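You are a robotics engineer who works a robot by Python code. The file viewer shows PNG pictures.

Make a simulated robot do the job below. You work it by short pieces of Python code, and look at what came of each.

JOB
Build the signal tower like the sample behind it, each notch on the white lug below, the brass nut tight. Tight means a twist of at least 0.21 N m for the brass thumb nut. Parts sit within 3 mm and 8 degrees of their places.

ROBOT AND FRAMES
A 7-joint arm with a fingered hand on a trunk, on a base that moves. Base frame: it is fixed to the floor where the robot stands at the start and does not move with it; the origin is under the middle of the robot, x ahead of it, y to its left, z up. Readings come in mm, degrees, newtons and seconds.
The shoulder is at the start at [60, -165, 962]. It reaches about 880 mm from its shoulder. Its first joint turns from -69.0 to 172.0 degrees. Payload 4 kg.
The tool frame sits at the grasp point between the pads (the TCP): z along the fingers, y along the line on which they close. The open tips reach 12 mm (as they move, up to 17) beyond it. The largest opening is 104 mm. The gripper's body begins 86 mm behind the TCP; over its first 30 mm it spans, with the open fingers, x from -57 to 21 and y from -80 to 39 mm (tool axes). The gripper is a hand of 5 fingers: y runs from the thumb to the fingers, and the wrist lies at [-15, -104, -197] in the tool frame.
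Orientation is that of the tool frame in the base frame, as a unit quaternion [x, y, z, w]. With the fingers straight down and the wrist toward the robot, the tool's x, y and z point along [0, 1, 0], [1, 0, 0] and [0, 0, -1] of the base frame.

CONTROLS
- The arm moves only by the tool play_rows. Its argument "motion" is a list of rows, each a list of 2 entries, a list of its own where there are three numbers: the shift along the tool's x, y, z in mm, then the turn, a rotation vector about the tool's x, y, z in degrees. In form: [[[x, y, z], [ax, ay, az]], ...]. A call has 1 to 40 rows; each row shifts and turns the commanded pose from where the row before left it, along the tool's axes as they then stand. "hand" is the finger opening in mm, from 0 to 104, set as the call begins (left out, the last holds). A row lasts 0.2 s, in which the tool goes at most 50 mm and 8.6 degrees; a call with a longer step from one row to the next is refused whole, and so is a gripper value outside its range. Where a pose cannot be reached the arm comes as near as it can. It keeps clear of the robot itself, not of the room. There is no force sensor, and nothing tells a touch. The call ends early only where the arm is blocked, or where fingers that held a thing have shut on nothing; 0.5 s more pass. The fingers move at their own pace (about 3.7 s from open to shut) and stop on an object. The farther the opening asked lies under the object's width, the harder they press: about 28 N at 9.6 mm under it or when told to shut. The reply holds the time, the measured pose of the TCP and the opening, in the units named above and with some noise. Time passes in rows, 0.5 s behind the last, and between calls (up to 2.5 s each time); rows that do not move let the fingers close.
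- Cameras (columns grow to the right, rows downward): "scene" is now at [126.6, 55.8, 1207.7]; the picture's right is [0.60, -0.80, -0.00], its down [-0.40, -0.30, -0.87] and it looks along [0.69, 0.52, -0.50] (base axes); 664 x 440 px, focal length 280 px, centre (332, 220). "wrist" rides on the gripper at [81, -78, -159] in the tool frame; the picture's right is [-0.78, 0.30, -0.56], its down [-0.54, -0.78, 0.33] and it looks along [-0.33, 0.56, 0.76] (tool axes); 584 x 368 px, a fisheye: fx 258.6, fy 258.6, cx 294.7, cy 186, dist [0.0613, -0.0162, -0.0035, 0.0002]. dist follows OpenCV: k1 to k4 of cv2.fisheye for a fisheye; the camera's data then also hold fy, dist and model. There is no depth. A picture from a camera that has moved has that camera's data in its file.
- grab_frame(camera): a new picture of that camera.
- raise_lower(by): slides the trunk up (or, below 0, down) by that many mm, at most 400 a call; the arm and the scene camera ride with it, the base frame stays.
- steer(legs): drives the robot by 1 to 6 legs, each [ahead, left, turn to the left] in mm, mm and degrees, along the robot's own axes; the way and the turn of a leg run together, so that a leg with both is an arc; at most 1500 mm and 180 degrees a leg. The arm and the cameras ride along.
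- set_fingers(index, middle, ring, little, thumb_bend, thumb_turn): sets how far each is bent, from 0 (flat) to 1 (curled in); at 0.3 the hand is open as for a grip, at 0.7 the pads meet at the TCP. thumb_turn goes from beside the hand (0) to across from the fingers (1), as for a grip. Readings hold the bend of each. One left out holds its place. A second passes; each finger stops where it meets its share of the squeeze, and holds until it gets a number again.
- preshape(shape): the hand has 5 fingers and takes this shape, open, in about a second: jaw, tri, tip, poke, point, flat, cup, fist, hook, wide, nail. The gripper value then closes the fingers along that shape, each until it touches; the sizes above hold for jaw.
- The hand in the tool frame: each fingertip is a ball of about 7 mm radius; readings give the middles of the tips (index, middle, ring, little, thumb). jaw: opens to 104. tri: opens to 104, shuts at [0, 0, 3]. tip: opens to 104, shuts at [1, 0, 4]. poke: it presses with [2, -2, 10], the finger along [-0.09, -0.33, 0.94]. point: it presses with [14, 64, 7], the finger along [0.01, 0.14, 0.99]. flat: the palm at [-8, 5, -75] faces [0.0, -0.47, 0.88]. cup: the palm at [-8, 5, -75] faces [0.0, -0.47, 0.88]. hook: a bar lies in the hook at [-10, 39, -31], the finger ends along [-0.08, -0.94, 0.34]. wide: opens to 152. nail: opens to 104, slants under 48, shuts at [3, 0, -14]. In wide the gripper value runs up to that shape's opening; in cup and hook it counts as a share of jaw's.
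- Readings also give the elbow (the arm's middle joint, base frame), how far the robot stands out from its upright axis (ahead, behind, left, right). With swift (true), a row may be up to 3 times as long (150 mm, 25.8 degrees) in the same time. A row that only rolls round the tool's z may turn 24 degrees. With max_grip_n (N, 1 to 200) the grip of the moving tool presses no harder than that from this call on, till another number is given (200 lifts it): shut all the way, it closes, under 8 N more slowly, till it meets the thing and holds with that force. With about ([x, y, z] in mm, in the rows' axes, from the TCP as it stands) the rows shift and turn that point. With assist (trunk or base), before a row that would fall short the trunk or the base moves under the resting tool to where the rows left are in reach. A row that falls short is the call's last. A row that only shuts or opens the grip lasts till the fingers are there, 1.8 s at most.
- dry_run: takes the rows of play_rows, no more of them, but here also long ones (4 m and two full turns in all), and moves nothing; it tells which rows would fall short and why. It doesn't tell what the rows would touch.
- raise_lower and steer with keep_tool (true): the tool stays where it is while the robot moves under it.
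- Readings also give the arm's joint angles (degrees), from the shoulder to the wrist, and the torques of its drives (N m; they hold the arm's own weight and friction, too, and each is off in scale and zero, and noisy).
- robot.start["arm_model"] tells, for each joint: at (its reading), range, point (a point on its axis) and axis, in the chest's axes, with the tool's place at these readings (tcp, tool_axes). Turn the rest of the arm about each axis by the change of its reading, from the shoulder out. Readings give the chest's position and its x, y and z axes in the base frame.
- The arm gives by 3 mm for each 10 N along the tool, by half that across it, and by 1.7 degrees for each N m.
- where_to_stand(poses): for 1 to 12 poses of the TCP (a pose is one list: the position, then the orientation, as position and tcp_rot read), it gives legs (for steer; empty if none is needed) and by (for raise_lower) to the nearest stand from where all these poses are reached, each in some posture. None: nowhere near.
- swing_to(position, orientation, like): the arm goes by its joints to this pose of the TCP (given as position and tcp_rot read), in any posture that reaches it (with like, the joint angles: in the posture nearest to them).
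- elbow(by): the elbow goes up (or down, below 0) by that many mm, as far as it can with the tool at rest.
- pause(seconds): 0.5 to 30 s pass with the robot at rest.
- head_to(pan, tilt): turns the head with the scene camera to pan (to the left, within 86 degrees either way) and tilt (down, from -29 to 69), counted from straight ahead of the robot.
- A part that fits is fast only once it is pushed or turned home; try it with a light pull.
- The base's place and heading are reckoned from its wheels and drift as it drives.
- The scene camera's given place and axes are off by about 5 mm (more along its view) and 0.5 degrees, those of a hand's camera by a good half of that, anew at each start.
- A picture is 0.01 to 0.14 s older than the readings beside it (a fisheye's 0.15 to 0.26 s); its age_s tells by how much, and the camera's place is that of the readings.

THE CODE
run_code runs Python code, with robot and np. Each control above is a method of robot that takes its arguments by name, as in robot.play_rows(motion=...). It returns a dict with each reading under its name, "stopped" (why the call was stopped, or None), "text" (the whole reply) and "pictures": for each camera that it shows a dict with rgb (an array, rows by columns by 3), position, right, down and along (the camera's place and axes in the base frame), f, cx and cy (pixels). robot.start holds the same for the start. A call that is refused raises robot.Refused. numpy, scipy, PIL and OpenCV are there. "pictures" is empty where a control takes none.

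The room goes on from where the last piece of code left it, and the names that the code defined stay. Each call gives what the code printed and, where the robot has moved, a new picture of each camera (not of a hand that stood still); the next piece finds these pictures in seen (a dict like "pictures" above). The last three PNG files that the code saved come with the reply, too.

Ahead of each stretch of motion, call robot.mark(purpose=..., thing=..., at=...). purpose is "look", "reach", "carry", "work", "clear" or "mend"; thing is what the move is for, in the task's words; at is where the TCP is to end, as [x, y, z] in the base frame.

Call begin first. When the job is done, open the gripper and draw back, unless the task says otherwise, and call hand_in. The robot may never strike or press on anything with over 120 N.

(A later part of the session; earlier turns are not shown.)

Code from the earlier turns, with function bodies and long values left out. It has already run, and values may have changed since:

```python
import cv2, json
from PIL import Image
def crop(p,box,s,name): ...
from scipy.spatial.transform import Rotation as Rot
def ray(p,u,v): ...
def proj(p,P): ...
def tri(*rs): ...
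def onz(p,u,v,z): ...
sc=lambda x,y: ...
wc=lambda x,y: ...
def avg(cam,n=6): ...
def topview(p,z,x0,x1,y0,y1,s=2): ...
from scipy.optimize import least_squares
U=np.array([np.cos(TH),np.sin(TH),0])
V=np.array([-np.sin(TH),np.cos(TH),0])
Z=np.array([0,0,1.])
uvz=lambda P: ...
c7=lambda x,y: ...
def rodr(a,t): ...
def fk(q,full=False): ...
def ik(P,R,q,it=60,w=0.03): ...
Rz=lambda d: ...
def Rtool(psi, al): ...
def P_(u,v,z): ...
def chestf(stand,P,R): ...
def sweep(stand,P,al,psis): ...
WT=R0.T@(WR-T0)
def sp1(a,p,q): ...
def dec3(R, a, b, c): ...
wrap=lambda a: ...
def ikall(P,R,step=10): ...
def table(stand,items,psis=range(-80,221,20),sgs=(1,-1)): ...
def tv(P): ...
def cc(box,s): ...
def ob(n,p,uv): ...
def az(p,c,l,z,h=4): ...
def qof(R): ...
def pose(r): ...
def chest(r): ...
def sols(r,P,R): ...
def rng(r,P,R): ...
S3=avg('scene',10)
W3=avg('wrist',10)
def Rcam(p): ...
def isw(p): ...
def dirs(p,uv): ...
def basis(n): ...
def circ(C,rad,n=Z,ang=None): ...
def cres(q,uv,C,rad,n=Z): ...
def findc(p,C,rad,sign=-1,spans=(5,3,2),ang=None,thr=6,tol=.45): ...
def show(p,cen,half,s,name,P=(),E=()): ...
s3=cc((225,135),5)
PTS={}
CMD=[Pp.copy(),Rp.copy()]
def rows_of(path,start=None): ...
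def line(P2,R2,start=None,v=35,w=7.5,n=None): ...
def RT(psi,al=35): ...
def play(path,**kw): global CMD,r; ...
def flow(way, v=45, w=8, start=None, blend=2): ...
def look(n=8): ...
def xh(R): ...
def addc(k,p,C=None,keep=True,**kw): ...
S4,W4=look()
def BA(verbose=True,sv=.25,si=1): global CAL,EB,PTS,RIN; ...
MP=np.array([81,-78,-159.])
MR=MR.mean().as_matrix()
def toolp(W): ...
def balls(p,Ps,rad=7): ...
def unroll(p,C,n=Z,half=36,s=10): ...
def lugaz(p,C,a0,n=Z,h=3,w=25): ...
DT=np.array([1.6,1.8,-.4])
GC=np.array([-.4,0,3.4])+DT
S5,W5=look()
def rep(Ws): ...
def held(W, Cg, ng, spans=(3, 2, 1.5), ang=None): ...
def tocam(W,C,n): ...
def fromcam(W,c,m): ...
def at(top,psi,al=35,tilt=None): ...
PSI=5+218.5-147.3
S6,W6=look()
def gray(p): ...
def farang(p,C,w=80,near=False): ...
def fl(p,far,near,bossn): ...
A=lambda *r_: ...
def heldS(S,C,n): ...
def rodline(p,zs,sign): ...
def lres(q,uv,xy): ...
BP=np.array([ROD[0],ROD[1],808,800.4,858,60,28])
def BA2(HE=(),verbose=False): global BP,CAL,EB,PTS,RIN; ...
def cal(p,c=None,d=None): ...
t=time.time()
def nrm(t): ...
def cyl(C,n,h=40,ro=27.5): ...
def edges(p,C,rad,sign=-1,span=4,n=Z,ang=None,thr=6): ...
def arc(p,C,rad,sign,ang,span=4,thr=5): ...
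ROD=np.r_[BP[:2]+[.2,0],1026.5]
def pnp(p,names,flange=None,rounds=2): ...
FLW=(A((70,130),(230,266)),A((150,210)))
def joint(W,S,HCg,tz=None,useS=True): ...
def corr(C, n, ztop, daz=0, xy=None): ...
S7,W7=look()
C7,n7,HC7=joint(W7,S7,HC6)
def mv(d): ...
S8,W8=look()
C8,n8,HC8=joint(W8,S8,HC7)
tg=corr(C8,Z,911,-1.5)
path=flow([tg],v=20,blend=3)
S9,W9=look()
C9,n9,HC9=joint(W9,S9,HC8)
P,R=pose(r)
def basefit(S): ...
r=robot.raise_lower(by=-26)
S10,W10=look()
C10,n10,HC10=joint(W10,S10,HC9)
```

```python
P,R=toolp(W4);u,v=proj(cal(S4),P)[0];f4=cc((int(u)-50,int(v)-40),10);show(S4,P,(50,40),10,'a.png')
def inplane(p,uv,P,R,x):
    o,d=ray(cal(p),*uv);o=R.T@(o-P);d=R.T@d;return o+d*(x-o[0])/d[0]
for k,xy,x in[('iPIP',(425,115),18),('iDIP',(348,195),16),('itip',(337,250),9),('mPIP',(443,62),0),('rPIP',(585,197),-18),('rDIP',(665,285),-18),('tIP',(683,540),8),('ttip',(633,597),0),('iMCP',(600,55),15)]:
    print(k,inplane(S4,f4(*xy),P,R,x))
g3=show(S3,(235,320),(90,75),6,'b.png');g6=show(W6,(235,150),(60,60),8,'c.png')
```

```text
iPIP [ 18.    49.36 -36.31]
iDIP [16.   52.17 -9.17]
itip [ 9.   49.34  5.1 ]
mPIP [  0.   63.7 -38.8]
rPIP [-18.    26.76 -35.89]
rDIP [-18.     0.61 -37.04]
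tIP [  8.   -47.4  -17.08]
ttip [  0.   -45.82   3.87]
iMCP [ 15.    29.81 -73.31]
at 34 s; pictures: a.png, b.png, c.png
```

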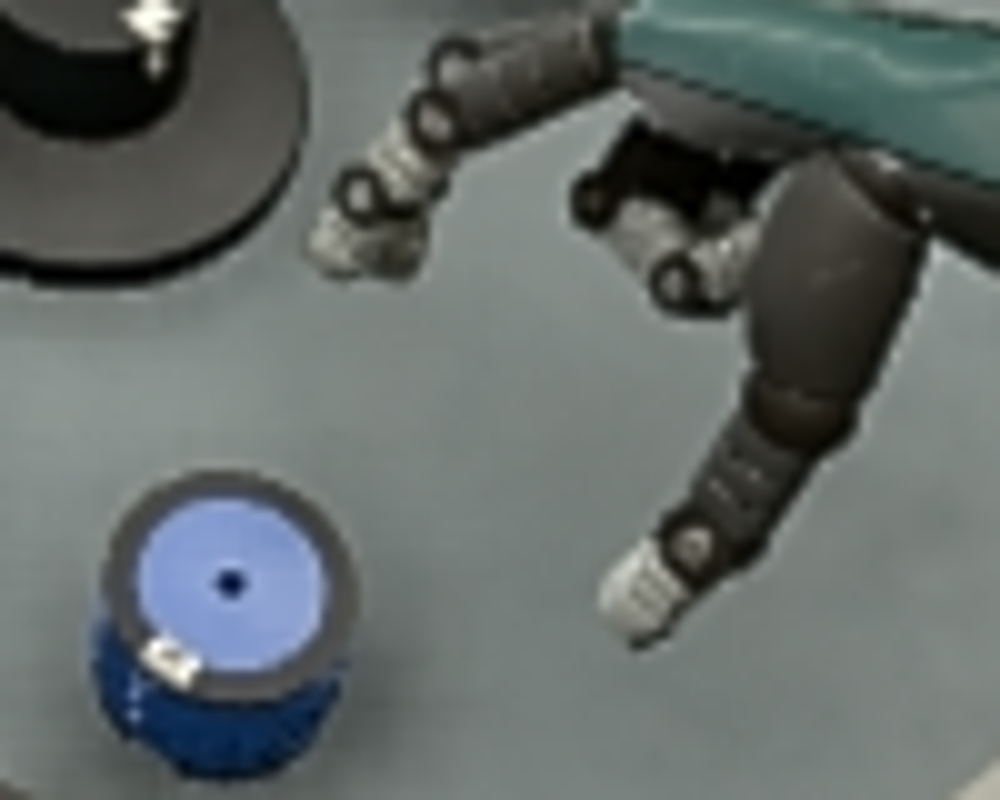

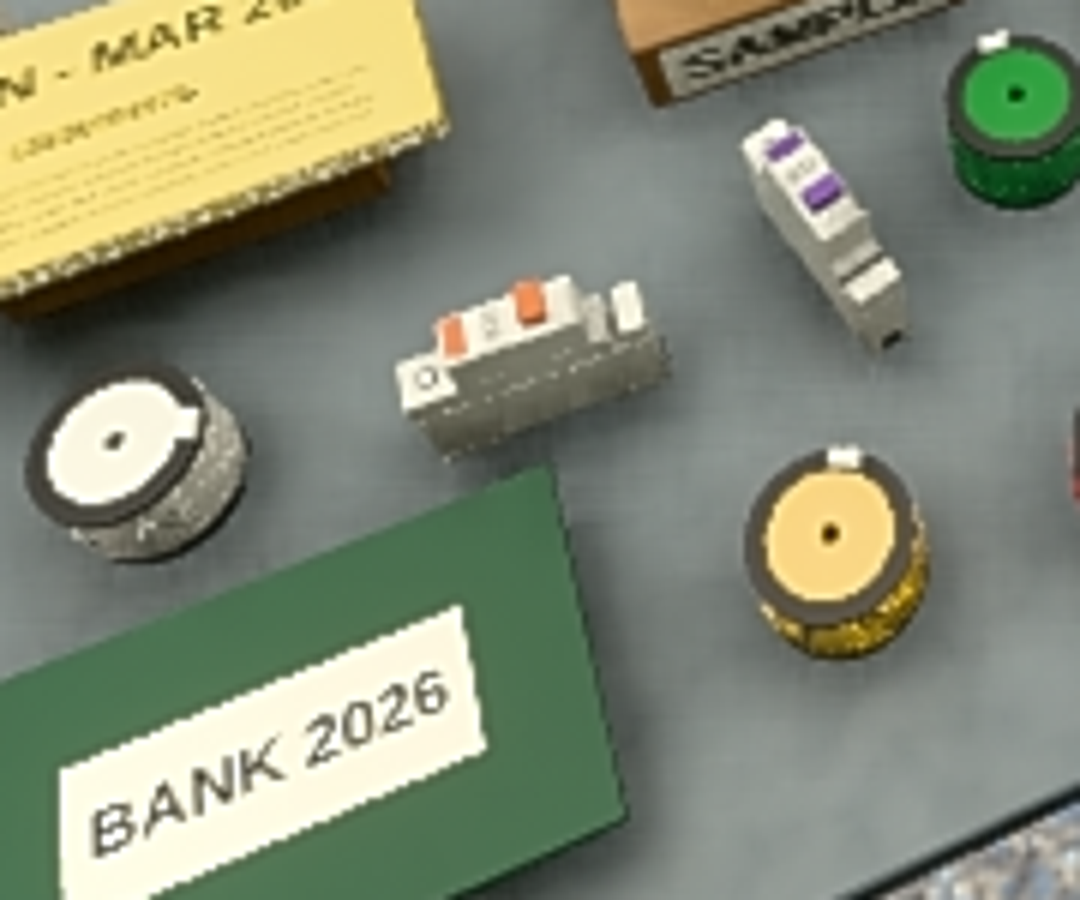

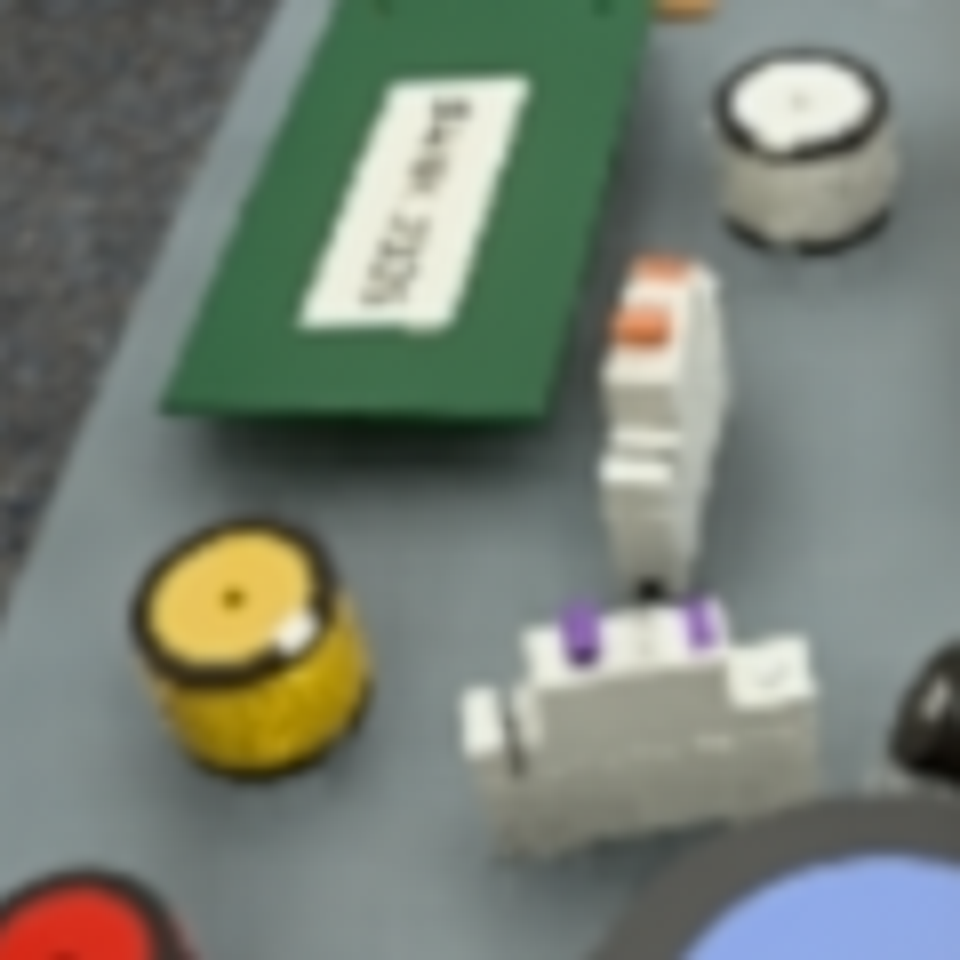

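```python
for k,a,b in[('folder1',(553,463),(545,413)),('folder2',(627,815),(160,407)),('purple near',(897,276),(470,752)),('purple toggle',(821,190),(581,628)),('purple mark',(785,147),(703,625)),('orange near',(630,305),(637,467)),('orange toggle',(528,298),(641,325)),('orange mark',(452,337),(660,268))]:
    P,e=tri(ray(cal(S3),*g3(*a)),ray(cal(W6),*g6(*b)));print(k,uvz(P),e)
def cap_(a,b,rad):
    a=np.array(a,float);b=np.array(b,float);n=int(np.linalg.norm(b-a)/4)+2;return [np.r_[a+(b-a)*t,rad] for t in np.linspace(0,1,n)]
def chain(ps,rad): return sum([cap_(a,b,rad) for a,b in zip(ps,ps[1:])],[])
def handm(w,shape='tri'):
    h=w/2+7;S=[]
    S+=chain([(9 if shape=='tri' else 2,h,4),(8,h+6,-10),(9,h*.6+24,-35),(8,22,-75)],9)
    if shape=='tri': S+=chain([(-9,h,4),(-9,h+11,-10),(-9,h*.7+33,-36),(-9,28,-75)],9)
    else: S+=chain([(-9,-7,-53),(-9,1,-33),(-9,30,-31),(-9,28,-75)],9)
    S+=chain([(-25,-7,-53),(-26,1,-36),(-26,27,-35),(-26,25,-76)],9)+chain([(-37,-9,-56),(-41,0,-42),(-44,20,-42),(-45,20,-78)],9)
    S+=chain([(0,-h,3),(0,-h-3,-17)],9)+chain([(0,-h-3,-17),(2,-h*.6-15,-45)],11)+chain([(2,-h*.6-15,-45),(2,-32,-95)],15)
    for x in(5,-17,-40): S+=chain([(x,20,-85),(x*.7-5,-40,-125)],18)
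    S+=chain([(-15,-50,-128),(-15,-104,-197)],38)+chain([(20,-78,-159),(81,-78,-159)],22)
    return np.array(S)
OB={'table':('b',(717,400,781),(240,900,20),0),'folder':('b',(565,545,820),(58,105,20),0),'purple':('b',(678,319,827),(44,10,26),-3),'purple2':('b',(680,319,838),(25,10,38),-3),'orange':('b',(667,445,827),(10,44,26),0),'orange2':('b',(667,447,838),(10,25,38),0),
'bluebrk':('b',(873,150,827),(19,44,26),12),'bluebrk2':('b',(875,152,838),(19,25,38),12),'redbrk':('b',(765,-25,827),(19,44,26),-22),'redbrk2':('b',(765,-25,838),(19,25,38),-22),
'block':('b',(845,300,824),(68,68,24),0),'sample':('c',(845,299.5),29,801,1076),'green':('c',(700,234),29,801,847),'white':('c',(692,563),29,801,847),'red':('c',(555.5,239),29,801,847),'yellow':('c',(567,349.6),29,801,847),'capobj':('c',(872,-24.5),29,801,827),
'flange':('c',(756,112.5),60,801,811),'tower':('c',(756,112.5),29,801,907),'rod':('c',(756,112.5),3,801,1027),
'ystack':('b',(799,545,868),(55,106,6),2),'ybox':('b',(815,545,832),(40,72,31),2),'bstack':('b',(802,794,868),(55,106,6),0),'bbox':('b',(815,797,832),(40,72,31),0),'sign':('b',(825,-440,920),(95,200,120),0)}
def clear(P,R,Hm,skip=()):
    X=P+(Hm[:,:3]+DT)@R.T;X=np.c_[X@U,X@V,X[:,2]];o={}
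    for k,b in OB.items():
        if k in skip: continue
        if b[0]=='b': q=np.abs((X-b[1])@Rz(b[3]))-b[2]
        else: q=np.c_[np.linalg.norm(X[:,:2]-b[1],axis=1)-b[2],np.abs(X[:,2]-(b[3]+b[4])/2)-(b[4]-b[3])/2]
        o[k]=round(float((np.linalg.norm(np.maximum(q,0),axis=1)+np.minimum(q.max(1),0)-Hm[:,3]).min()),1)
    return sorted(o.items(),key=lambda x:x[1])
def clearp(path,Hm,skip=()):
    o={}
    for a,b in zip([tuple(CMD)]+path,path):
        for P,R in line(*b,start=a,n=3):
            for k,d in clear(P,R,Hm,skip): o[k]=min(d,o.get(k,1e9))
    return sorted(o.items(),key=lambda x:x[1])[:5]
Y=PTS['yellow'].copy()
for ps in range(140,231,10):
    R=RT(ps);G=Y-Z*19-R@GC;print(ps,clear(G,R,handm(76),('yellow',))[:4],rng(r,G,R))
def sync():
    # the commanded position, from the dry run's rounded fingertips
    ft=np.array(r['fingertips']);o=[]
    for i in range(8):
        d=np.array([i/8,(3*i%8)/8,(5*i%8)/8]);t=robot.dry_run(motion=[[(CMD[1].T@d).tolist(),[0,0,0]]])['text'];X=np.array(json.loads(t[t.index('[['):t.rindex(']]')+2]));o.append((X-d-ft@CMD[1].T).mean(0))
    return np.mean(o,0)
print(sync(),r['position'])
```

```text
folder1 [632.96 431.01 829.97] [1.0, 1.0]
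folder2 [517.1  430.92 829.34] [0.7, 0.7]
purple near [642.16 301.35 848.88] [0.0, 0.0]
purple toggle [669.8  317.36 876.77] [0.1, 0.1]
purple mark [695.83 324.49 870.51] [0.6, 0.6]
orange near [667.93 391.61 851.24] [0.6, 0.6]
orange toggle [668.34 418.89 877.15] [0.8, 0.8]
orange mark [667.97 446.15 872.18] [0.1, 0.1]
140 [('table', 8.2), ('purple', 9.5), ('orange2', 10.3), ('folder', 15.3)] +.....########...... -.....########......
150 [('table', 8.2), ('purple', 9.4), ('folder', 11.4), ('orange2', 13.8)] +.....#######....... -.....#######.......
160 [('table', 8.2), ('folder', 9.6), ('purple', 11.1), ('orange2', 11.2)] +.....######........ -.....######........
170 [('table', 8.2), ('folder', 9.6), ('orange2', 15.2), ('purple', 16.2)] +.....######........ -.....######........
180 [('table', 8.2), ('folder', 11.6), ('purple', 19.7), ('orange2', 23.4)] +.....#####......... -.....#####.........
190 [('table', 8.2), ('folder', 15.3), ('purple', 25.6), ('orange2', 34.7)] +.....#####......... -.....#####.........
200 [('table', 8.2), ('folder', 20.4), ('purple', 32.8), ('orange', 43.2)] +.....####.......... -.....####..........
210 [('table', 8.2), ('folder', 23.5), ('purple', 40.5), ('orange', 45.6)] +.....####.......... -.....####..........
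220 [('table', 8.2), ('folder', 28.3), ('red', 39.5), ('purple', 48.4)] +.....####.......... -.....####..........
230 [('table', 8.2), ('folder', 33.4), ('red', 33.8), ('orange', 54.0)] +.....####.......... -.....####..........
[609.72 460.9  877.93] [610.8, 461.0, 882.8]
at 34 s; pictures: scene, wrist
```

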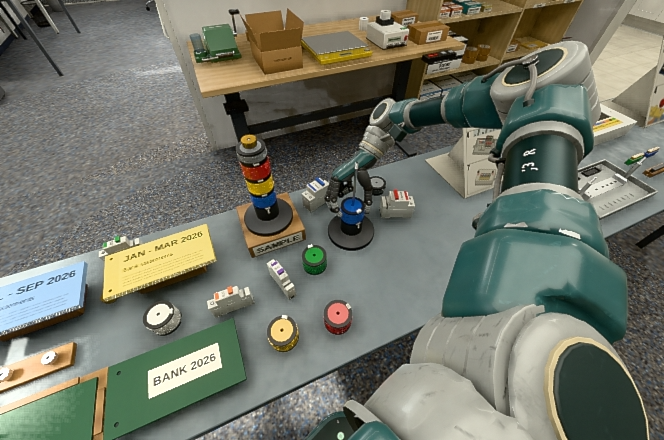

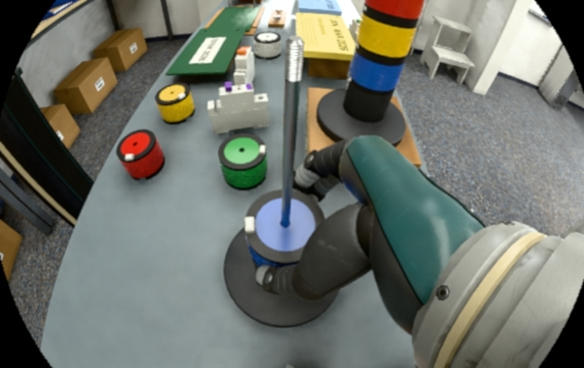

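```python
CMD[0]=sync()
OB['purple']=('b',(682,320,827),(44,10,26),13);OB['purple2']=('b',(680,320,838),(25,10,39),13);OB['orange']=('b',(668,432,827),(10,44,26),0);OB['orange2']=('b',(668,430,838),(10,25,39),0);OB['folder']=('b',(575,536,816),(59,105,15),0)
Rg=RT(195);G=Y-Z*20-Rg@GC
way=[(np.r_[CMD[0][:2],1075],CMD[1]),(P_(650,190,1075),RT(115)),(G+Z*70,Rg)]
path=flow(way);print(len(path),clearp(path,handm(76),('tower',)))
def dry(path):
    t=robot.dry_run(motion=rows_of(path))['text'];print(t[:t.index('fingertips')])
dry(path)
dry(path+[(G,Rg),(G+Z*80,Rg),(P_(630,200,1070),RT(100)),(ROD+Z*55,RT(52)),(ROD-Z*105,RT(52))])
```

```text
22 [('rod', 22.4), ('yellow', 34.3), ('bluebrk2', 37.4), ('purple2', 41.2), ('bluebrk', 49.1)]
would fall short: row 18, 19, 20, 21, 22 (row 18: joint 1, 2 at its end (1 is at the shoulder); short by 7.0 mm and 2.0 degrees; another posture of the arm reaches the last pose; with assist the robot looks for a place from which the rows are in reach)

would fall short: row 18, 19, 20, 21, 22, 23, 24, 25 (row 18: joint 1, 2 at its end (1 is at the shoulder); short by 7.0 mm and 2.0 degrees; another posture of the arm reaches the last pose; with assist the robot looks for a place from which the rows are in reach)
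at 34 s; pictures: scene, wrist
```

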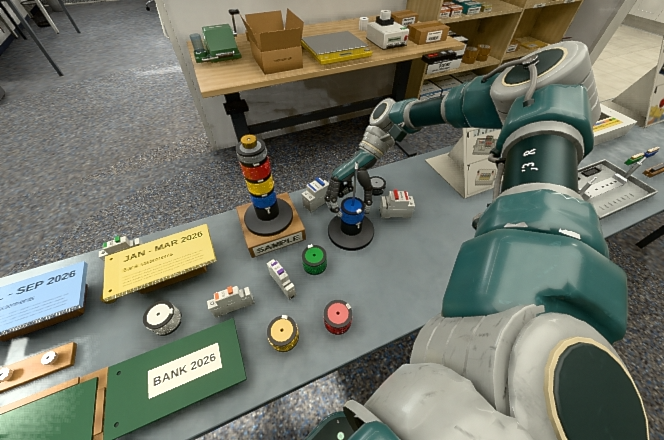

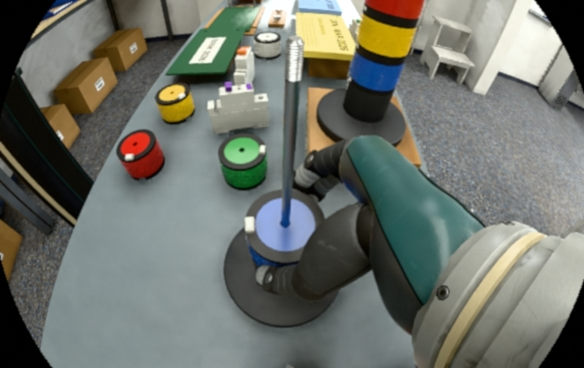

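```python
def rng2(P,R,dz=0):
    c,Rc=chest(r);s=[x for x in ikall(Rc.T@(P-c-Z*dz),Rc.T@R) if x[0]>2 and x[2][5]<0]
    o=''
    for i in range(2,17):
        a=any(x[1]==i*10 and x[2][1]<90 for x in s);b=any(x[1]==i*10 and x[2][1]>90 for x in s)
        o+='#' if a and b else 'a' if a else 'B' if b else '.'
    return o
dzs=(-200,-120,-50,0,80,160,240)
print(' '*15+''.join('%-17d'%(1172+d) for d in dzs))
for k,P,al,ps in [('yel',P_(567,350,825),35,(170,195,220)),('yelhi',P_(567,350,930),35,(170,195)),('mid',P_(630,200,1060),35,(90,120)),('towhi',P_(756,112,1060),35,(30,52,75)),('towlo',P_(756,112,925),35,(30,52,75)),('red',P_(555,239,825),35,(110,140,165)),('cap',P_(872,-24,815),10,(-60,-30,0,30,60)),('nuttop',P_(756,112,1030),0,range(-120,211,30)),('nut',P_(792,672,815),0,(-30,0,30,90,150,180))]:
    for p in ps: print('%-8s%5d '%(k,p),'  '.join(rng2(P,RT(p,al),d) for d in dzs))
```

```text
972              1052             1122             1172             1252             1332             1412             
yel       170  ..aaaaaa.......  ..aaaaaaa......  ..aaaaaaa......  ...aaaaaa......  ...aaaaaaa.....  ...aaaaaaaa....  ...aaaaaaaaaa..
yel       195  .aaaaaa........  .aaaaaa........  ..aaaaaa.......  ..aaaaaa.......  ...aaaaaa......  ...aaaaaaa.....  ....aaaaaaa....
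yel       220  aaaaaa.........  aaaaaa.........  .aaaaaa........  ..aaaaa........  ...aaaaa.......  ....aaaaa......  ....aaaaaaa....
yelhi     170  ....aaa........  ...aaaaa.......  ..aaaaaa.......  ..aaaaaaa......  ...aaaaaa......  ...aaaaaaa.....  ...aaaaaaa.....
yelhi     195  .aaaa..........  .aaaaa.........  .aaaaaa........  ..aaaaa........  ..aaaaaa.......  ...aaaaa.......  ...aaaaaa......
mid        90  ........##a....  ......B##aa....  .....BB#aaa....  .....BB#aaa....  ....BB#aaaa....  ...BB#aaaaaa...  ....aaaaaaaa...
mid       120  ...............  ......#........  ....BB#a.......  ....B##aa......  ...BB#aaa......  ..BBaaaaaa.....  ....aaaaaa.....
towhi      30  ......BBBB#aaa.  .B....BBBBaaaa.  BB...BBBB##aaa.  #B...BBBB##aaa.  ##...BBB###aaaa  BB..BBB#aaaaaaa  BB..Baaaaaaaaaa
towhi      52  .B....BB###a...  BB....BB#aaa...  B....BBB#aaaa..  B....BBBaaaaa..  B....BBaaaaaa..  B...B#aaaaaaaa.  ....aaaaaaaaaaa
towhi      75  ...............  B.....###......  .....B##aa.....  .....B#aaa.....  ....B#aaaaa....  ....aaaaaaaa...  ....aaaaaaaa...
towlo      30  .B...BBBB##aaa.  #B...BBB###aaa.  ##...BBB###aaaa  BB..BBB##aaaaaa  BB..BBaaaaaaaaa  ....aaaaaaaaaaa  .a...aaaaaaaaaa
towlo      52  B....BBB#aaaa..  B....BBBaaaaa..  B....BBaaaaaa..  B...BBaaaaaaaa.  B...aaaaaaaaaa.  ....aaaaaaaaaaa  ....aaaaaaaaaaa
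towlo      75  .....B##aa.....  .....B#aaaa....  ....B#aaaaa....  ....Baaaaaa....  ....aaaaaaaa...  ...aaaaaaaaaa..  ...aaaaaaaaaaaa
red       110  ....BB#aaaa....  ...BBBaaaaa....  ..BBBaaaaaa....  ....aaaaaaa....  ...aaaaaaaaa...  ..aaaaaaaaaaa..  ..aaaaaaaaaaaaa
red       140  ...BB#aaa......  ..BB#aaaa......  ..B.aaaaaa.....  ....aaaaaa.....  ...aaaaaaa.....  ...aaaaaaaa....  ..aaaaaaaaaaa..
red       165  ...B##aa.......  ...Baaaa.......  ....aaaa.......  ...aaaaaa......  ...aaaaaa......  ...aaaaaaa.....  ...aaaaaaaaa...
cap       -60  BBBBBBB#aaaaaaa  BBBBBBBaaaaaaaa  BBBBB#aaaaaaaaa  BBBB.aaaaaaaaaa  ...aaaaaaaaaaaa  ..aaaaaaaaaaaaa  aaaaaaaaaaaaaaa
cap       -30  BBBBBBBB#aaaaaa  BBBBBBB#aaaaaaa  BBBBBBaaaaaaaaa  BBBBBaaaaaaaaaa  ...aaaaaaaaaaaa  ..aaaaaaaaaaaaa  .aaaaaaaaaaaaaa
cap         0  #.BBBBBB#aaaaaa  B.BBBBB#aaaaaaa  B.BBBBaaaaaaaaa  BB.BBaaaaaaaaaa  ...aaaaaaaaaaaa  .aa.aaaaaaaaaaa  aaa..aaaaaaaaaa
cap        30  B...BBBBaaaaaaa  B...BB#aaaaaaaa  B...Baaaaaaaaaa  ....aaaaaaaaaaa  ....aaaaaaaaaaa  a...aaaaaaaaaaa  ...............
cap        60  ....B#aaaaaaaa.  ....aaaaaaaaaaa  ....aaaaaaaaaaa  ....aaaaaaaaaaa  ...............  ...............  ...............
nuttop   -120  ...............  ..BB...........  ..BBB..........  ..BBB..........  .BBB...........  .B.............  .......a.......
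nuttop    -90  ...B...........  ..BBB..........  ..BBBB.........  ..BBB#.........  .BBBB#a........  .BBBBaa........  ....aaaa.......
nuttop    -60  ...BBB.........  ...BBB#........  ..BBBBB........  ..BBBBB#.......  .BBBBB#a.......  .BBBB#aaaa.....  BBB.aaaaaaaaaaa
nuttop    -30  ...BBBBB#......  ...BBBBB#......  ..BBBBBB#a.....  ..BBBBBBaa.....  .BBBBBB#aaaa...  BBBBBBaaaaaaaaa  BBBB.aaaaaaaaaa
nuttop      0  ....BBBBBB#....  ...BBBBBBBaa...  ..BBBBBBB#aa...  ..BBBBBBB#aaa..  BBBBBBBB#aaaaaa  BBBBBBB#aaaaaaa  BBBBBaaaaaaaaaa
nuttop     30  ...BBBBBBB#aa..  ...BBBBBBBaaa..  ..BBBBBBB##aaa.  ..BBBBBBB##aaa.  #BBBBBBB###aaaa  .BBBBBB#aaaaaaa  .BBBBBaaaaaaaaa
nuttop     60  ....BBBBBB#aa..  ....BBBBBBaaa..  ....BBBBB#aaa..  ...BBBBBB#aaaa.  B..BBBBB##aaaa.  BB.BBBBaaaaaaaa  BB.BBaaaaaaaaaa
nuttop     90  .....BBB##a....  .....BBB#aaa...  ....BBBB#aaa...  ....BBBBaaaa...  ...BBBBaaaaaa..  ...BBBaaaaaaa..  B..Baaaaaaaaaa.
nuttop    120  .....BB........  ....BBB##......  ....BBB#aa.....  ...BBBB#aa.....  ...BBB#aaaa....  ...BBaaaaaa....  ....aaaaaaaa...
nuttop    150  ...............  ...BB..........  ..BBBB#........  ..BBBB#........  ..BBB#aa.......  .BBBaaaaa......  ...aaaaaaa.....
nuttop    180  ...............  ...............  .BBB...........  .BBBB..........  .BBBBaa........  .BB.aaaa.......  ...aaaaa.......
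nuttop    210  ...............  ...............  ...............  ...............  .....a.........  .....aa........  .....aaa.......
nut       -30  .aaaaaaaa......  ..aaaaaaaaaaaa.  ..aaaaaaaaaaaa.  ...aaaaaaaaaaa.  .......aaaa....  ...............  ...............
nut         0  aaaaaaaaaaaaaaa  .aaaaaaaaaaaaaa  .aaaaaaaaaaaaaa  ..aaaaaaaaaaaaa  ..aaaaaaaaaaaaa  ...aaaaaaaaaaaa  ...............
nut        30  .aaaaaaaaaaaaaa  .aaaaaaaaaaaaaa  .aaaaaaaaaaaaaa  ..aaaaaaaaaaaaa  ..aaaaaaaaaaaaa  ...aaaaaaaaaaaa  ...............
nut        90  ...aaaaaaaaaaaa  ...aaaaaaaaaaaa  ...aaaaaaaaaaaa  ...aaaaaaaaaaaa  ...aaaaaaaaaaaa  ....aaaaaaaaaaa  ...............
nut       150  ...............  ...............  ...............  ...............  ...............  ...............  ...............
nut       180  ...............  ...............  ...............  ...............  ...............  ...............  ...............
at 34 s; pictures: none, as the robot has not moved
```

```python
def dryt(path,start=None):
    t=robot.dry_run(motion=rows_of(path,start))['text'];return t[:t.index('fingertips')].strip()[:130]
dz=190;s0=(CMD[0]+Z*dz,CMD[1])
for w in [[(P_(650,190,1075),RT(115))],[(P_(650,130,1075),RT(80))],[(P_(620,130,1070),RT(70))],[(P_(660,112,1070),RT(70)),(P_(600,150,960),RT(85))],[(P_(690,112,1070),RT(75)),(P_(620,140,950),RT(95))],[(P_(640,112,1100),RT(75)),(P_(600,150,960),RT(95))],[(P_(600,112,1070),RT(75)),(P_(560,150,960),RT(95))]]:
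    path=flow(w+[(G+Z*70,Rg)],start=s0);print(len(path),dryt(path,s0))
```

```text
18 would fall short: row 10, 11, 12, 13, 14, 15, 16, 17, 18 (row 10: joint 1, 2, 5 at its end (1 is at the shoulder); short by 26.0 m
19 would fall short: row 9, 10, 11, 12, 13, 14, 15, 16, 17, 18, 19 (row 9: joint 1, 5 at its end (1 is at the shoulder); short by 16.
21 would fall short: row 10, 11, 12, 13, 14, 15, 16, 17, 18, 19, 20, 21 (row 10: joint 1, 5 at its end (1 is at the shoulder); short 
21 would fall short: row 7, 8, 9, 10, 11, 12, 13, 14, 15, 16, 17, 18, 19, 20 (row 7: joint 1, 5 at its end (1 is at the shoulder); sh
20 would fall short: row 5, 6, 7, 8, 9, 10, 11, 12, 13, 14, 15, 16, 17, 18, 19, 20 (row 5: joint 1, 5 at its end (1 is at the shoulde
21 would fall short: row 7, 8, 9, 10, 11, 12, 13, 14, 15, 16, 17, 18, 19, 20 (row 7: joint 1, 5 at its end (1 is at the shoulder); sh
21 every row is in reach
at 34 s; pictures: scene, wrist
```

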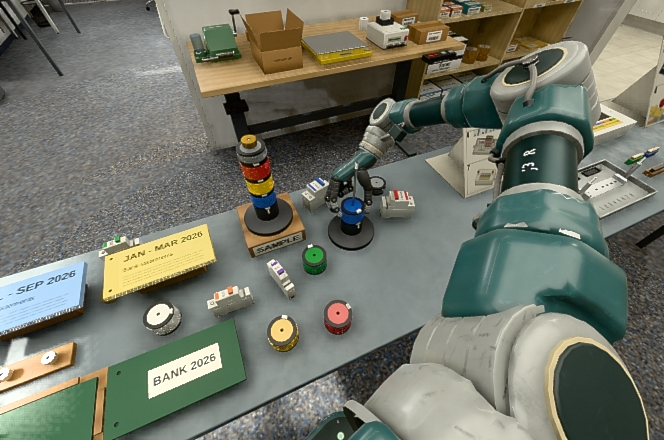

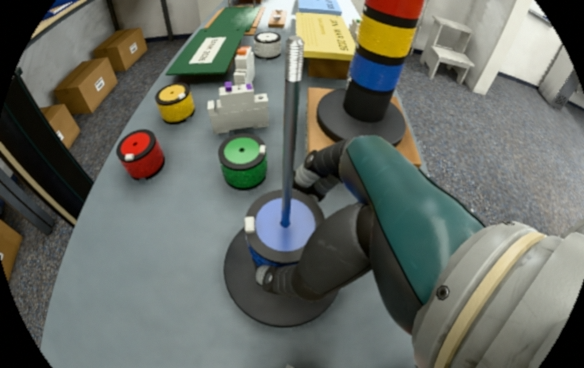

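```python
robot.mark(purpose='clear',thing='blue lamp module',at=(CMD[0]+Z*194).tolist())
play([mv([0,0,4])],hand=76)
print(r['fingertips'])
assert r['width']>68
r=robot.raise_lower(by=190);CMD[0]=CMD[0]+Z*190;print(r['position'],CMD[0],r['joint angles']);CMD[0]=sync();print(CMD[0])
path=flow([(P_(600,112,1072),RT(75)),(P_(560,150,960),RT(95)),(G+Z*65,Rg)]);t=dryt(path);print(t,clearp(path,handm(76)))
if t.startswith('every'):
    robot.mark(purpose='reach',thing='yellow lamp module',at=G.tolist())
    play(path+[path[-1]])
    S11,W11=look()
```

```text
t 34.7 stopped None pos [609.1 459.9 882.1] err [-0.62 -1.    0.17] rot err [-0.24 -0.24  0.07] w 53.2 q [-64.5, 111.0, 26.8, 72.4, 162.5, -75.2, -75.1] chest z 1171.1
[[9.4, 29.1, 4.2], [-9.0, 30.8, 3.9], [-24.9, -5.3, -65.4], [-37.5, -6.6, -71.0], [0.7, -41.3, 2.9]]
Traceback (most recent call last):
  File "code45", line 5, in <module>
    assert r['width']>68
           ^^^^^^^^^^^^^
AssertionError
at 35 s; pictures: scene, wrist
```

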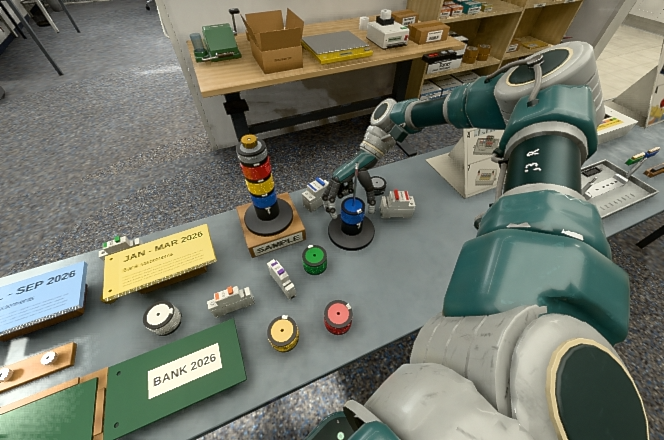

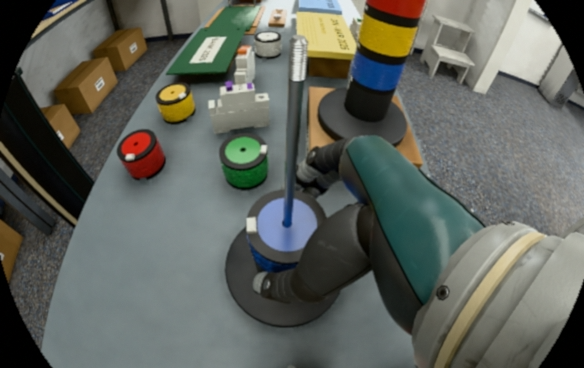

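```python
play([mv([0,0,0])],hand=76)
print(r['fingertips'])
assert r['width']>66
r=robot.raise_lower(by=190);CMD[0]=CMD[0]+Z*190;print(r['position'],CMD[0],r['joint angles']);CMD[0]=sync();print(CMD[0])
path=flow([(P_(600,112,1072),RT(75)),(P_(560,150,960),RT(95)),(G+Z*65,Rg)]);t=dryt(path);print(t,clearp(path,handm(76)))
if t.startswith('every'):
    robot.mark(purpose='reach',thing='yellow lamp module',at=G.tolist())
    play(path+[path[-1]])
    S11,W11=look()
```

```text
t 35.7 stopped None pos [609.1 459.4 882.1] err [-0.62 -1.5   0.17] rot err [-0.24 -0.24  0.07] w 75.6 q [-64.6, 111.0, 26.8, 72.3, 162.6, -75.2, -75.2] chest z 1171.2
[[8.1, 45.0, 4.6], [-10.0, 44.3, 4.1], [-25.0, -7.4, -56.4], [-36.9, -8.0, -62.2], [0.7, -46.2, 3.5]]
[608.6, 460.7, 1072.0] [ 609.72  460.9  1071.93] [-64.4, 111.2, 26.5, 72.4, 162.8, -75.1, -75.2]
[ 609.19  460.32 1072.47]
every row is in reach [('yellow', 29.7), ('purple2', 38.1), ('purple', 42.4), ('rod', 47.6), ('orange2', 52.4)]
t 44.2 stopped None pos [336.5 577.1 887.4] err [ 2.22 -2.29 -1.99] rot err [-0.14  0.01 -0.23] w 75.6 q [54.1, 20.8, -98.0, 85.2, 86.7, -107.7, -91.6] chest z 1360.4
cam in reading frame [  80.29  -78.2  -160.81]  in cmd frame [  81.66  -78.67 -157.2 ]
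at 44 s; pictures: scene, wrist
```

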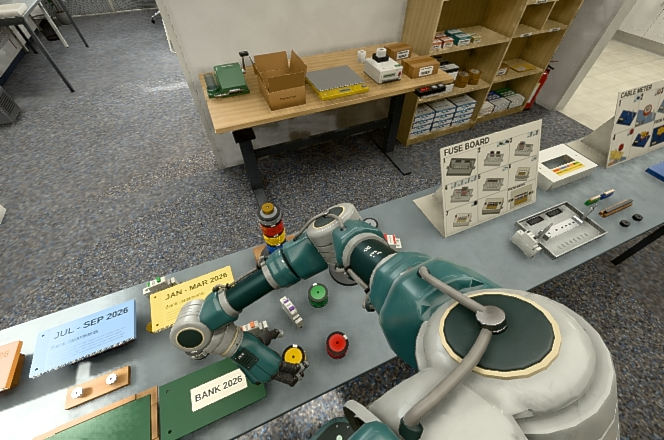

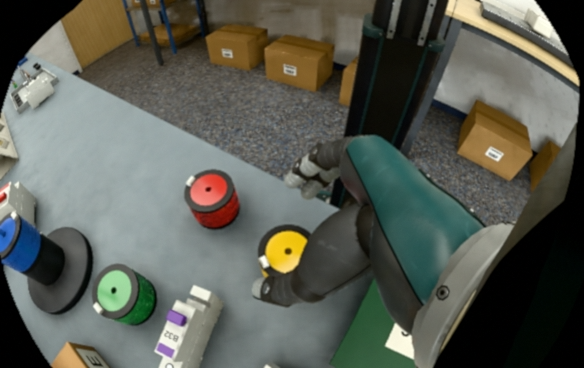

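```python
print(uvz(np.array(r['elbow'])),uvz(CMD[0]+CMD[1]@WT))
pnp(W11,['red','green']);pnp(S11,['red','green','scap']);ims=[]
Yw=addc('yellow',W11,keep=False);addc('yellow',S11,keep=False);addc('red',W11,keep=False);addc('green',W11,keep=False)
def toolp(W):
    d=W['D6'];R=cv2.Rodrigues(np.radians(d[3:]))[0]@Rcam(W)@MR.T;return W['position']+d[:3]-R@MP,R
for W in (W3,W4,W5,W6,W7,W8,W11): P,R=toolp(W);print(P-W['cmd'][0],np.degrees(Rot.from_matrix(R@W['cmd'][1].T).as_rotvec()))
P,R=toolp(W5);print('blue top in tool before / after squeeze',R.T@(PTS['blue2']-P),R.T@(findc(W5,PTS['blue2'],RIN)[1]-P));P,R=toolp(W7);print('carried',R.T@(C7-P))
Image.fromarray(np.hstack(ims)).save('a.png')
```

```text
[ 628.12  204.34 1168.4 ] [ 636.81  500.8  1042.31]
pnp True [ 0.26 -1.01 -0.22 -0.05 -0.07 -0.01] rms px 0.1
pnp False [-0.04 -0.03 -0.03 -0.    0.02 -0.01] rms px 0.12
yellow True [567.36 349.51 842.62] 20.81 34 0.11 [ 0.03 -0.05  0.  ]
yellow False [567.53 349.44 842.62] 20.93 40 0.13 [ 0.22 -0.03  0.  ]
red True [555.5  238.85 842.63] 20.68 56 0.11 [-0.04 -0.01  0.  ]
green True [699.68 234.09 842.63] 20.65 57 0.1 [ 0.02 -0.01  0.  ]
[-0.12 -0.19  0.86] [ 0.17 -0.05  0.15]
[ 1.5  -2.27  1.29] [ 0.03  0.12 -0.11]
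[-0.41  0.52 -1.52] [-0.01  0.15 -0.11]
[ 1.36 -0.6   0.4 ] [-0.05  0.03 -0.14]
[ 0.79 -1.84  1.19] [-0.11  0.22 -0.12]
[ 0.21 -0.76  0.57] [-0.18 -0.09 -0.09]
[ 2.02 -2.01 -1.23] [-0.14 -0.14 -0.2 ]
blue top in tool before / after squeeze [ 10.97  -0.22 -15.76] [ 11.31  -0.34 -15.53]
carried [ 10.22  -1.81 -15.89]
at 44 s; pictures: a.png
```

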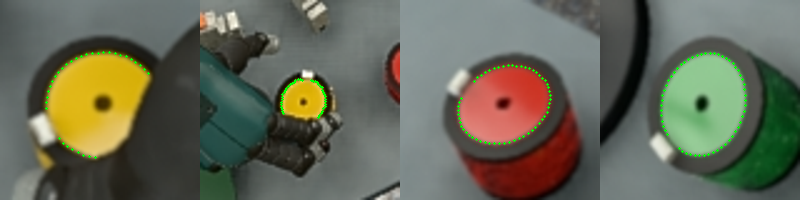

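```python
HT=np.array([11,-1.2,-15.8])
P,R=toolp(W11);off=(P-CMD[0])*.7
G=Y-Rg@HT-off
path=flow([(G+Z*40,Rg),(G,Rg)],v=25);print(dryt(path),clearp(path,handm(76)))
play(path)
pnp(r['pictures']['wrist'],['red','green']);print(findc(r['pictures']['wrist'],Y,RIN)[1]-Y)
assert np.linalg.norm(findc(r['pictures']['wrist'],Y,RIN)[1]-Y)<3
play([tuple(CMD)],hand=42);print(r['fingertips'])
S12,W12=look();pnp(W12,['red','green'])
C12=findc(W12,Y,RIN)[1];HCy=tocam(W12,C12,Z);P,R=toolp(W12);print(C12-Y,R.T@(C12-P),lugaz(W12,C12,0),lugaz(W11,Y,0),lugaz(W11,np.r_[ROD[:2],902.7],218))
_,_,HCy0=joint(W12,S12,HCy,useS=False)
def withpart(Hm,top=HT,h=42,al=35):
    up=np.array([np.sin(np.radians(al)),0,-np.cos(np.radians(al))]);return np.vstack([Hm]+[np.c_[circ(top-DT-up*z,24,up,np.arange(0,360,15)),np.full(24,5)] for z in(5,h/2,h-5)])
PSI=195-143
way=[at(Y+Z*60,195),at(P_(620,215,1070),110),at(ROD+Z*68,PSI),at(ROD+Z*51,PSI)]
path=flow(way);print(len(path),dryt(path+line(*at(ROD-Z*85,PSI),start=path[-1],v=20)),clearp(path[1:],withpart(handm(50)),('yellow','table')))
```

```text
every row is in reach [('yellow', 4.3), ('table', 7.0), ('folder', 16.3), ('purple', 40.0), ('orange', 41.6)]
t 45.5 stopped None pos [333.3 575.3 822.2] err [ 0.73 -1.43 -2.03] rot err [-0.14  0.01 -0.23] w 75.6 q [51.4, 15.7, -104.0, 72.7, 84.9, -100.3, -98.3] chest z 1360.7
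Traceback (most recent call last):
  File "code48", line 7, in <module>
    pnp(r['pictures']['wrist'],['red','green']);print(findc(r['pictures']['wrist'],Y,RIN)[1]-Y)
        ~~~~~~~~~~~~~^^^^^^^^^
KeyError: 'wrist'
at 45 s; pictures: scene, wrist
```

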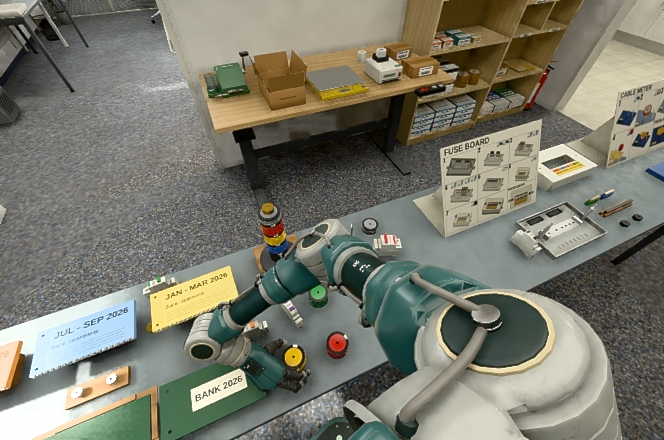

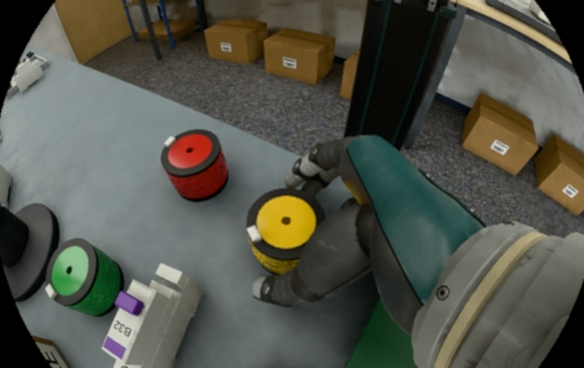

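```python
play([tuple(CMD)],hand=42);print(r['fingertips'])
S12,W12=look();pnp(W12,['red','green'])
C12=findc(W12,Y,RIN)[1];HCy=tocam(W12,C12,Z);P,R=toolp(W12);print(C12-Y,R.T@(C12-P),lugaz(W12,C12,0),lugaz(W11,Y,0),lugaz(W11,np.r_[ROD[:2],902.7],218))
_,_,HCy0=joint(W12,S12,HCy,useS=False)
def withpart(Hm,top=HT,h=42,al=35):
    up=np.array([np.sin(np.radians(al)),0,-np.cos(np.radians(al))]);return np.vstack([Hm]+[np.c_[circ(top-DT-up*z,24,up,np.arange(0,360,15)),np.full(24,5)] for z in(5,h/2,h-5)])
PSI=195-143
way=[at(Y+Z*60,195),at(P_(620,215,1070),110),at(ROD+Z*68,PSI),at(ROD+Z*51,PSI)]
path=flow(way);print(len(path),dryt(path+line(*at(ROD-Z*85,PSI),start=path[-1],v=20)),clearp(path[1:],withpart(handm(50)),('yellow','table')))
```

```text
t 46.8 stopped None pos [333.3 575.3 822.5] err [ 0.73 -1.43 -1.73] rot err [-0.14  0.01 -0.23] w 43.6 q [51.4, 15.8, -104.0, 72.8, 84.9, -100.3, -98.3] chest z 1360.7
[[9.4, 28.6, 4.5], [-7.7, 30.1, 2.6], [-24.8, -7.8, -59.8], [-36.9, -6.5, -65.9], [-0.2, -32.8, 3.8]]
cam in reading frame [  81.09  -78.46 -159.39]  in cmd frame [  81.28  -78.43 -156.93]
pnp True [ 0.43  0.1  -0.42  0.04 -0.16  0.04] rms px 0.11
[-0.38  0.34  0.  ] [ 11.28  -0.21 -17.  ] (np.float64(-3.5), np.float64(25.5)) (np.float64(-1.5), np.float64(25.5)) (np.float64(220.0), np.float64(28.5))
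in cam [ -5.38  22.58 176.11] moved [ 0.09 -0.18 -1.63] tilt change [ 0.5   0.19 -0.13] | wrist only [-278.29  120.95  844.05] [-0.32  0.45] 102
22 every row is in reach [('rod', 19.9), ('folder', 23.4), ('purple', 43.8), ('purple2', 47.8), ('sample', 50.2)]
at 47 s; pictures: scene, wrist
```

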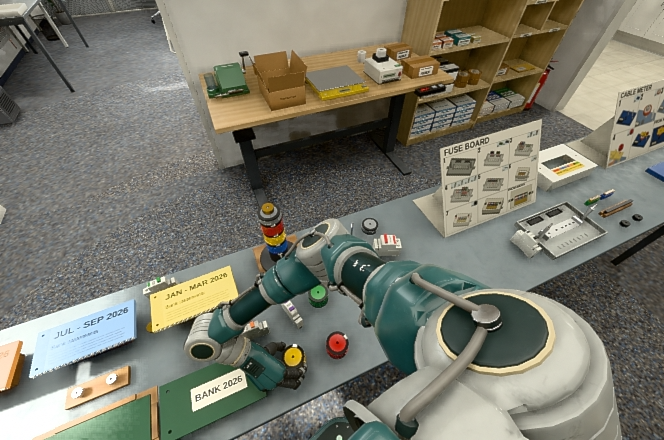

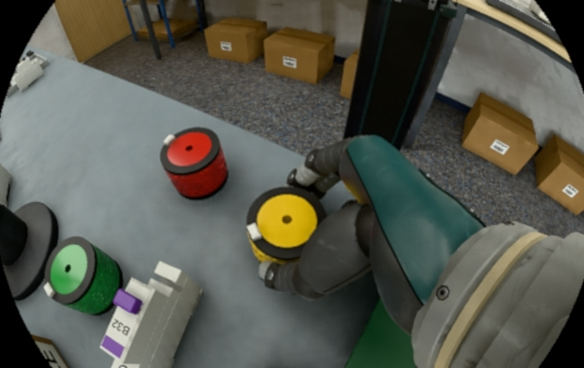

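```python
PSI=55.5;HT=np.array([10.3,-1.6,-17])
way=[at(Y+Z*60,195),at(P_(620,215,1072),112),at(ROD+Z*70,PSI),at(ROD+Z*51,PSI)]
robot.mark(purpose='carry',thing='yellow lamp module',at=at(np.r_[ROD[:2],944.7],PSI)[0].tolist())
path=flow(way);play(path+[path[-1]]);print(r['fingertips'])
S13,W13=look();pnp(W13,['red','white','scap'],FLW);pnp(S13,['red','white','green','scap'])
C13,n13,HC13=joint(W13,S13,HCy0)
show(S13,C13-Z*25,28,16,'b.png',P=cyl(C13,n13,42)+[np.array([np.r_[BP[:2],z] for z in range(910,1080,3)])])
a=show(W12,(285,232),52,6.5,None,P=cyl(C12,Z,42));b=show(W13,(285,232),52,6.5,None,P=cyl(C13,n13,42));Image.fromarray(np.hstack([a,b])).save('a.png')
```

```text
t 51.8 stopped None pos [ 612.1  458.2 1056.5] err [ 0.16  0.16 -1.17] rot err [-0.01 -0.02  0.17] w 45.9 q [55.3, 83.4, -77.1, 78.2, 143.6, -68.5, -51.8] chest z 1361.9
[[8.7, 28.9, 4.1], [-8.6, 30.1, 4.7], [-25.2, -4.0, -65.4], [-37.1, -5.1, -70.3], [0.1, -33.7, 2.5]]
cam in reading frame [  80.1   -77.39 -158.26]  in cmd frame [  79.18  -77.11 -157.5 ]
pnp True [ 0.59  0.    1.07  0.04  0.01 -0.03] rms px 0.13
pnp False [-0.02 -0.02 -0.06 -0.01  0.02  0.01] rms px 0.12
in cam [ -5.43  23.67 176.29] moved [-0.04  1.09  0.19] tilt change [ 1.16  0.12 -0.04] | wrist only [   1.01    0.63 1077.46] [ 1.47 -0.08] 102
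scene held [ 613.07  457.04 1077.46] 21.00350834052223 55 0.11236773686140243
joint top-rod [0.91 0.9 ] z 1076.9 tilt [ 1.16 -0.59] lug 216.8 217.5
at 52 s; pictures: scene, wrist, b.png, a.png
```

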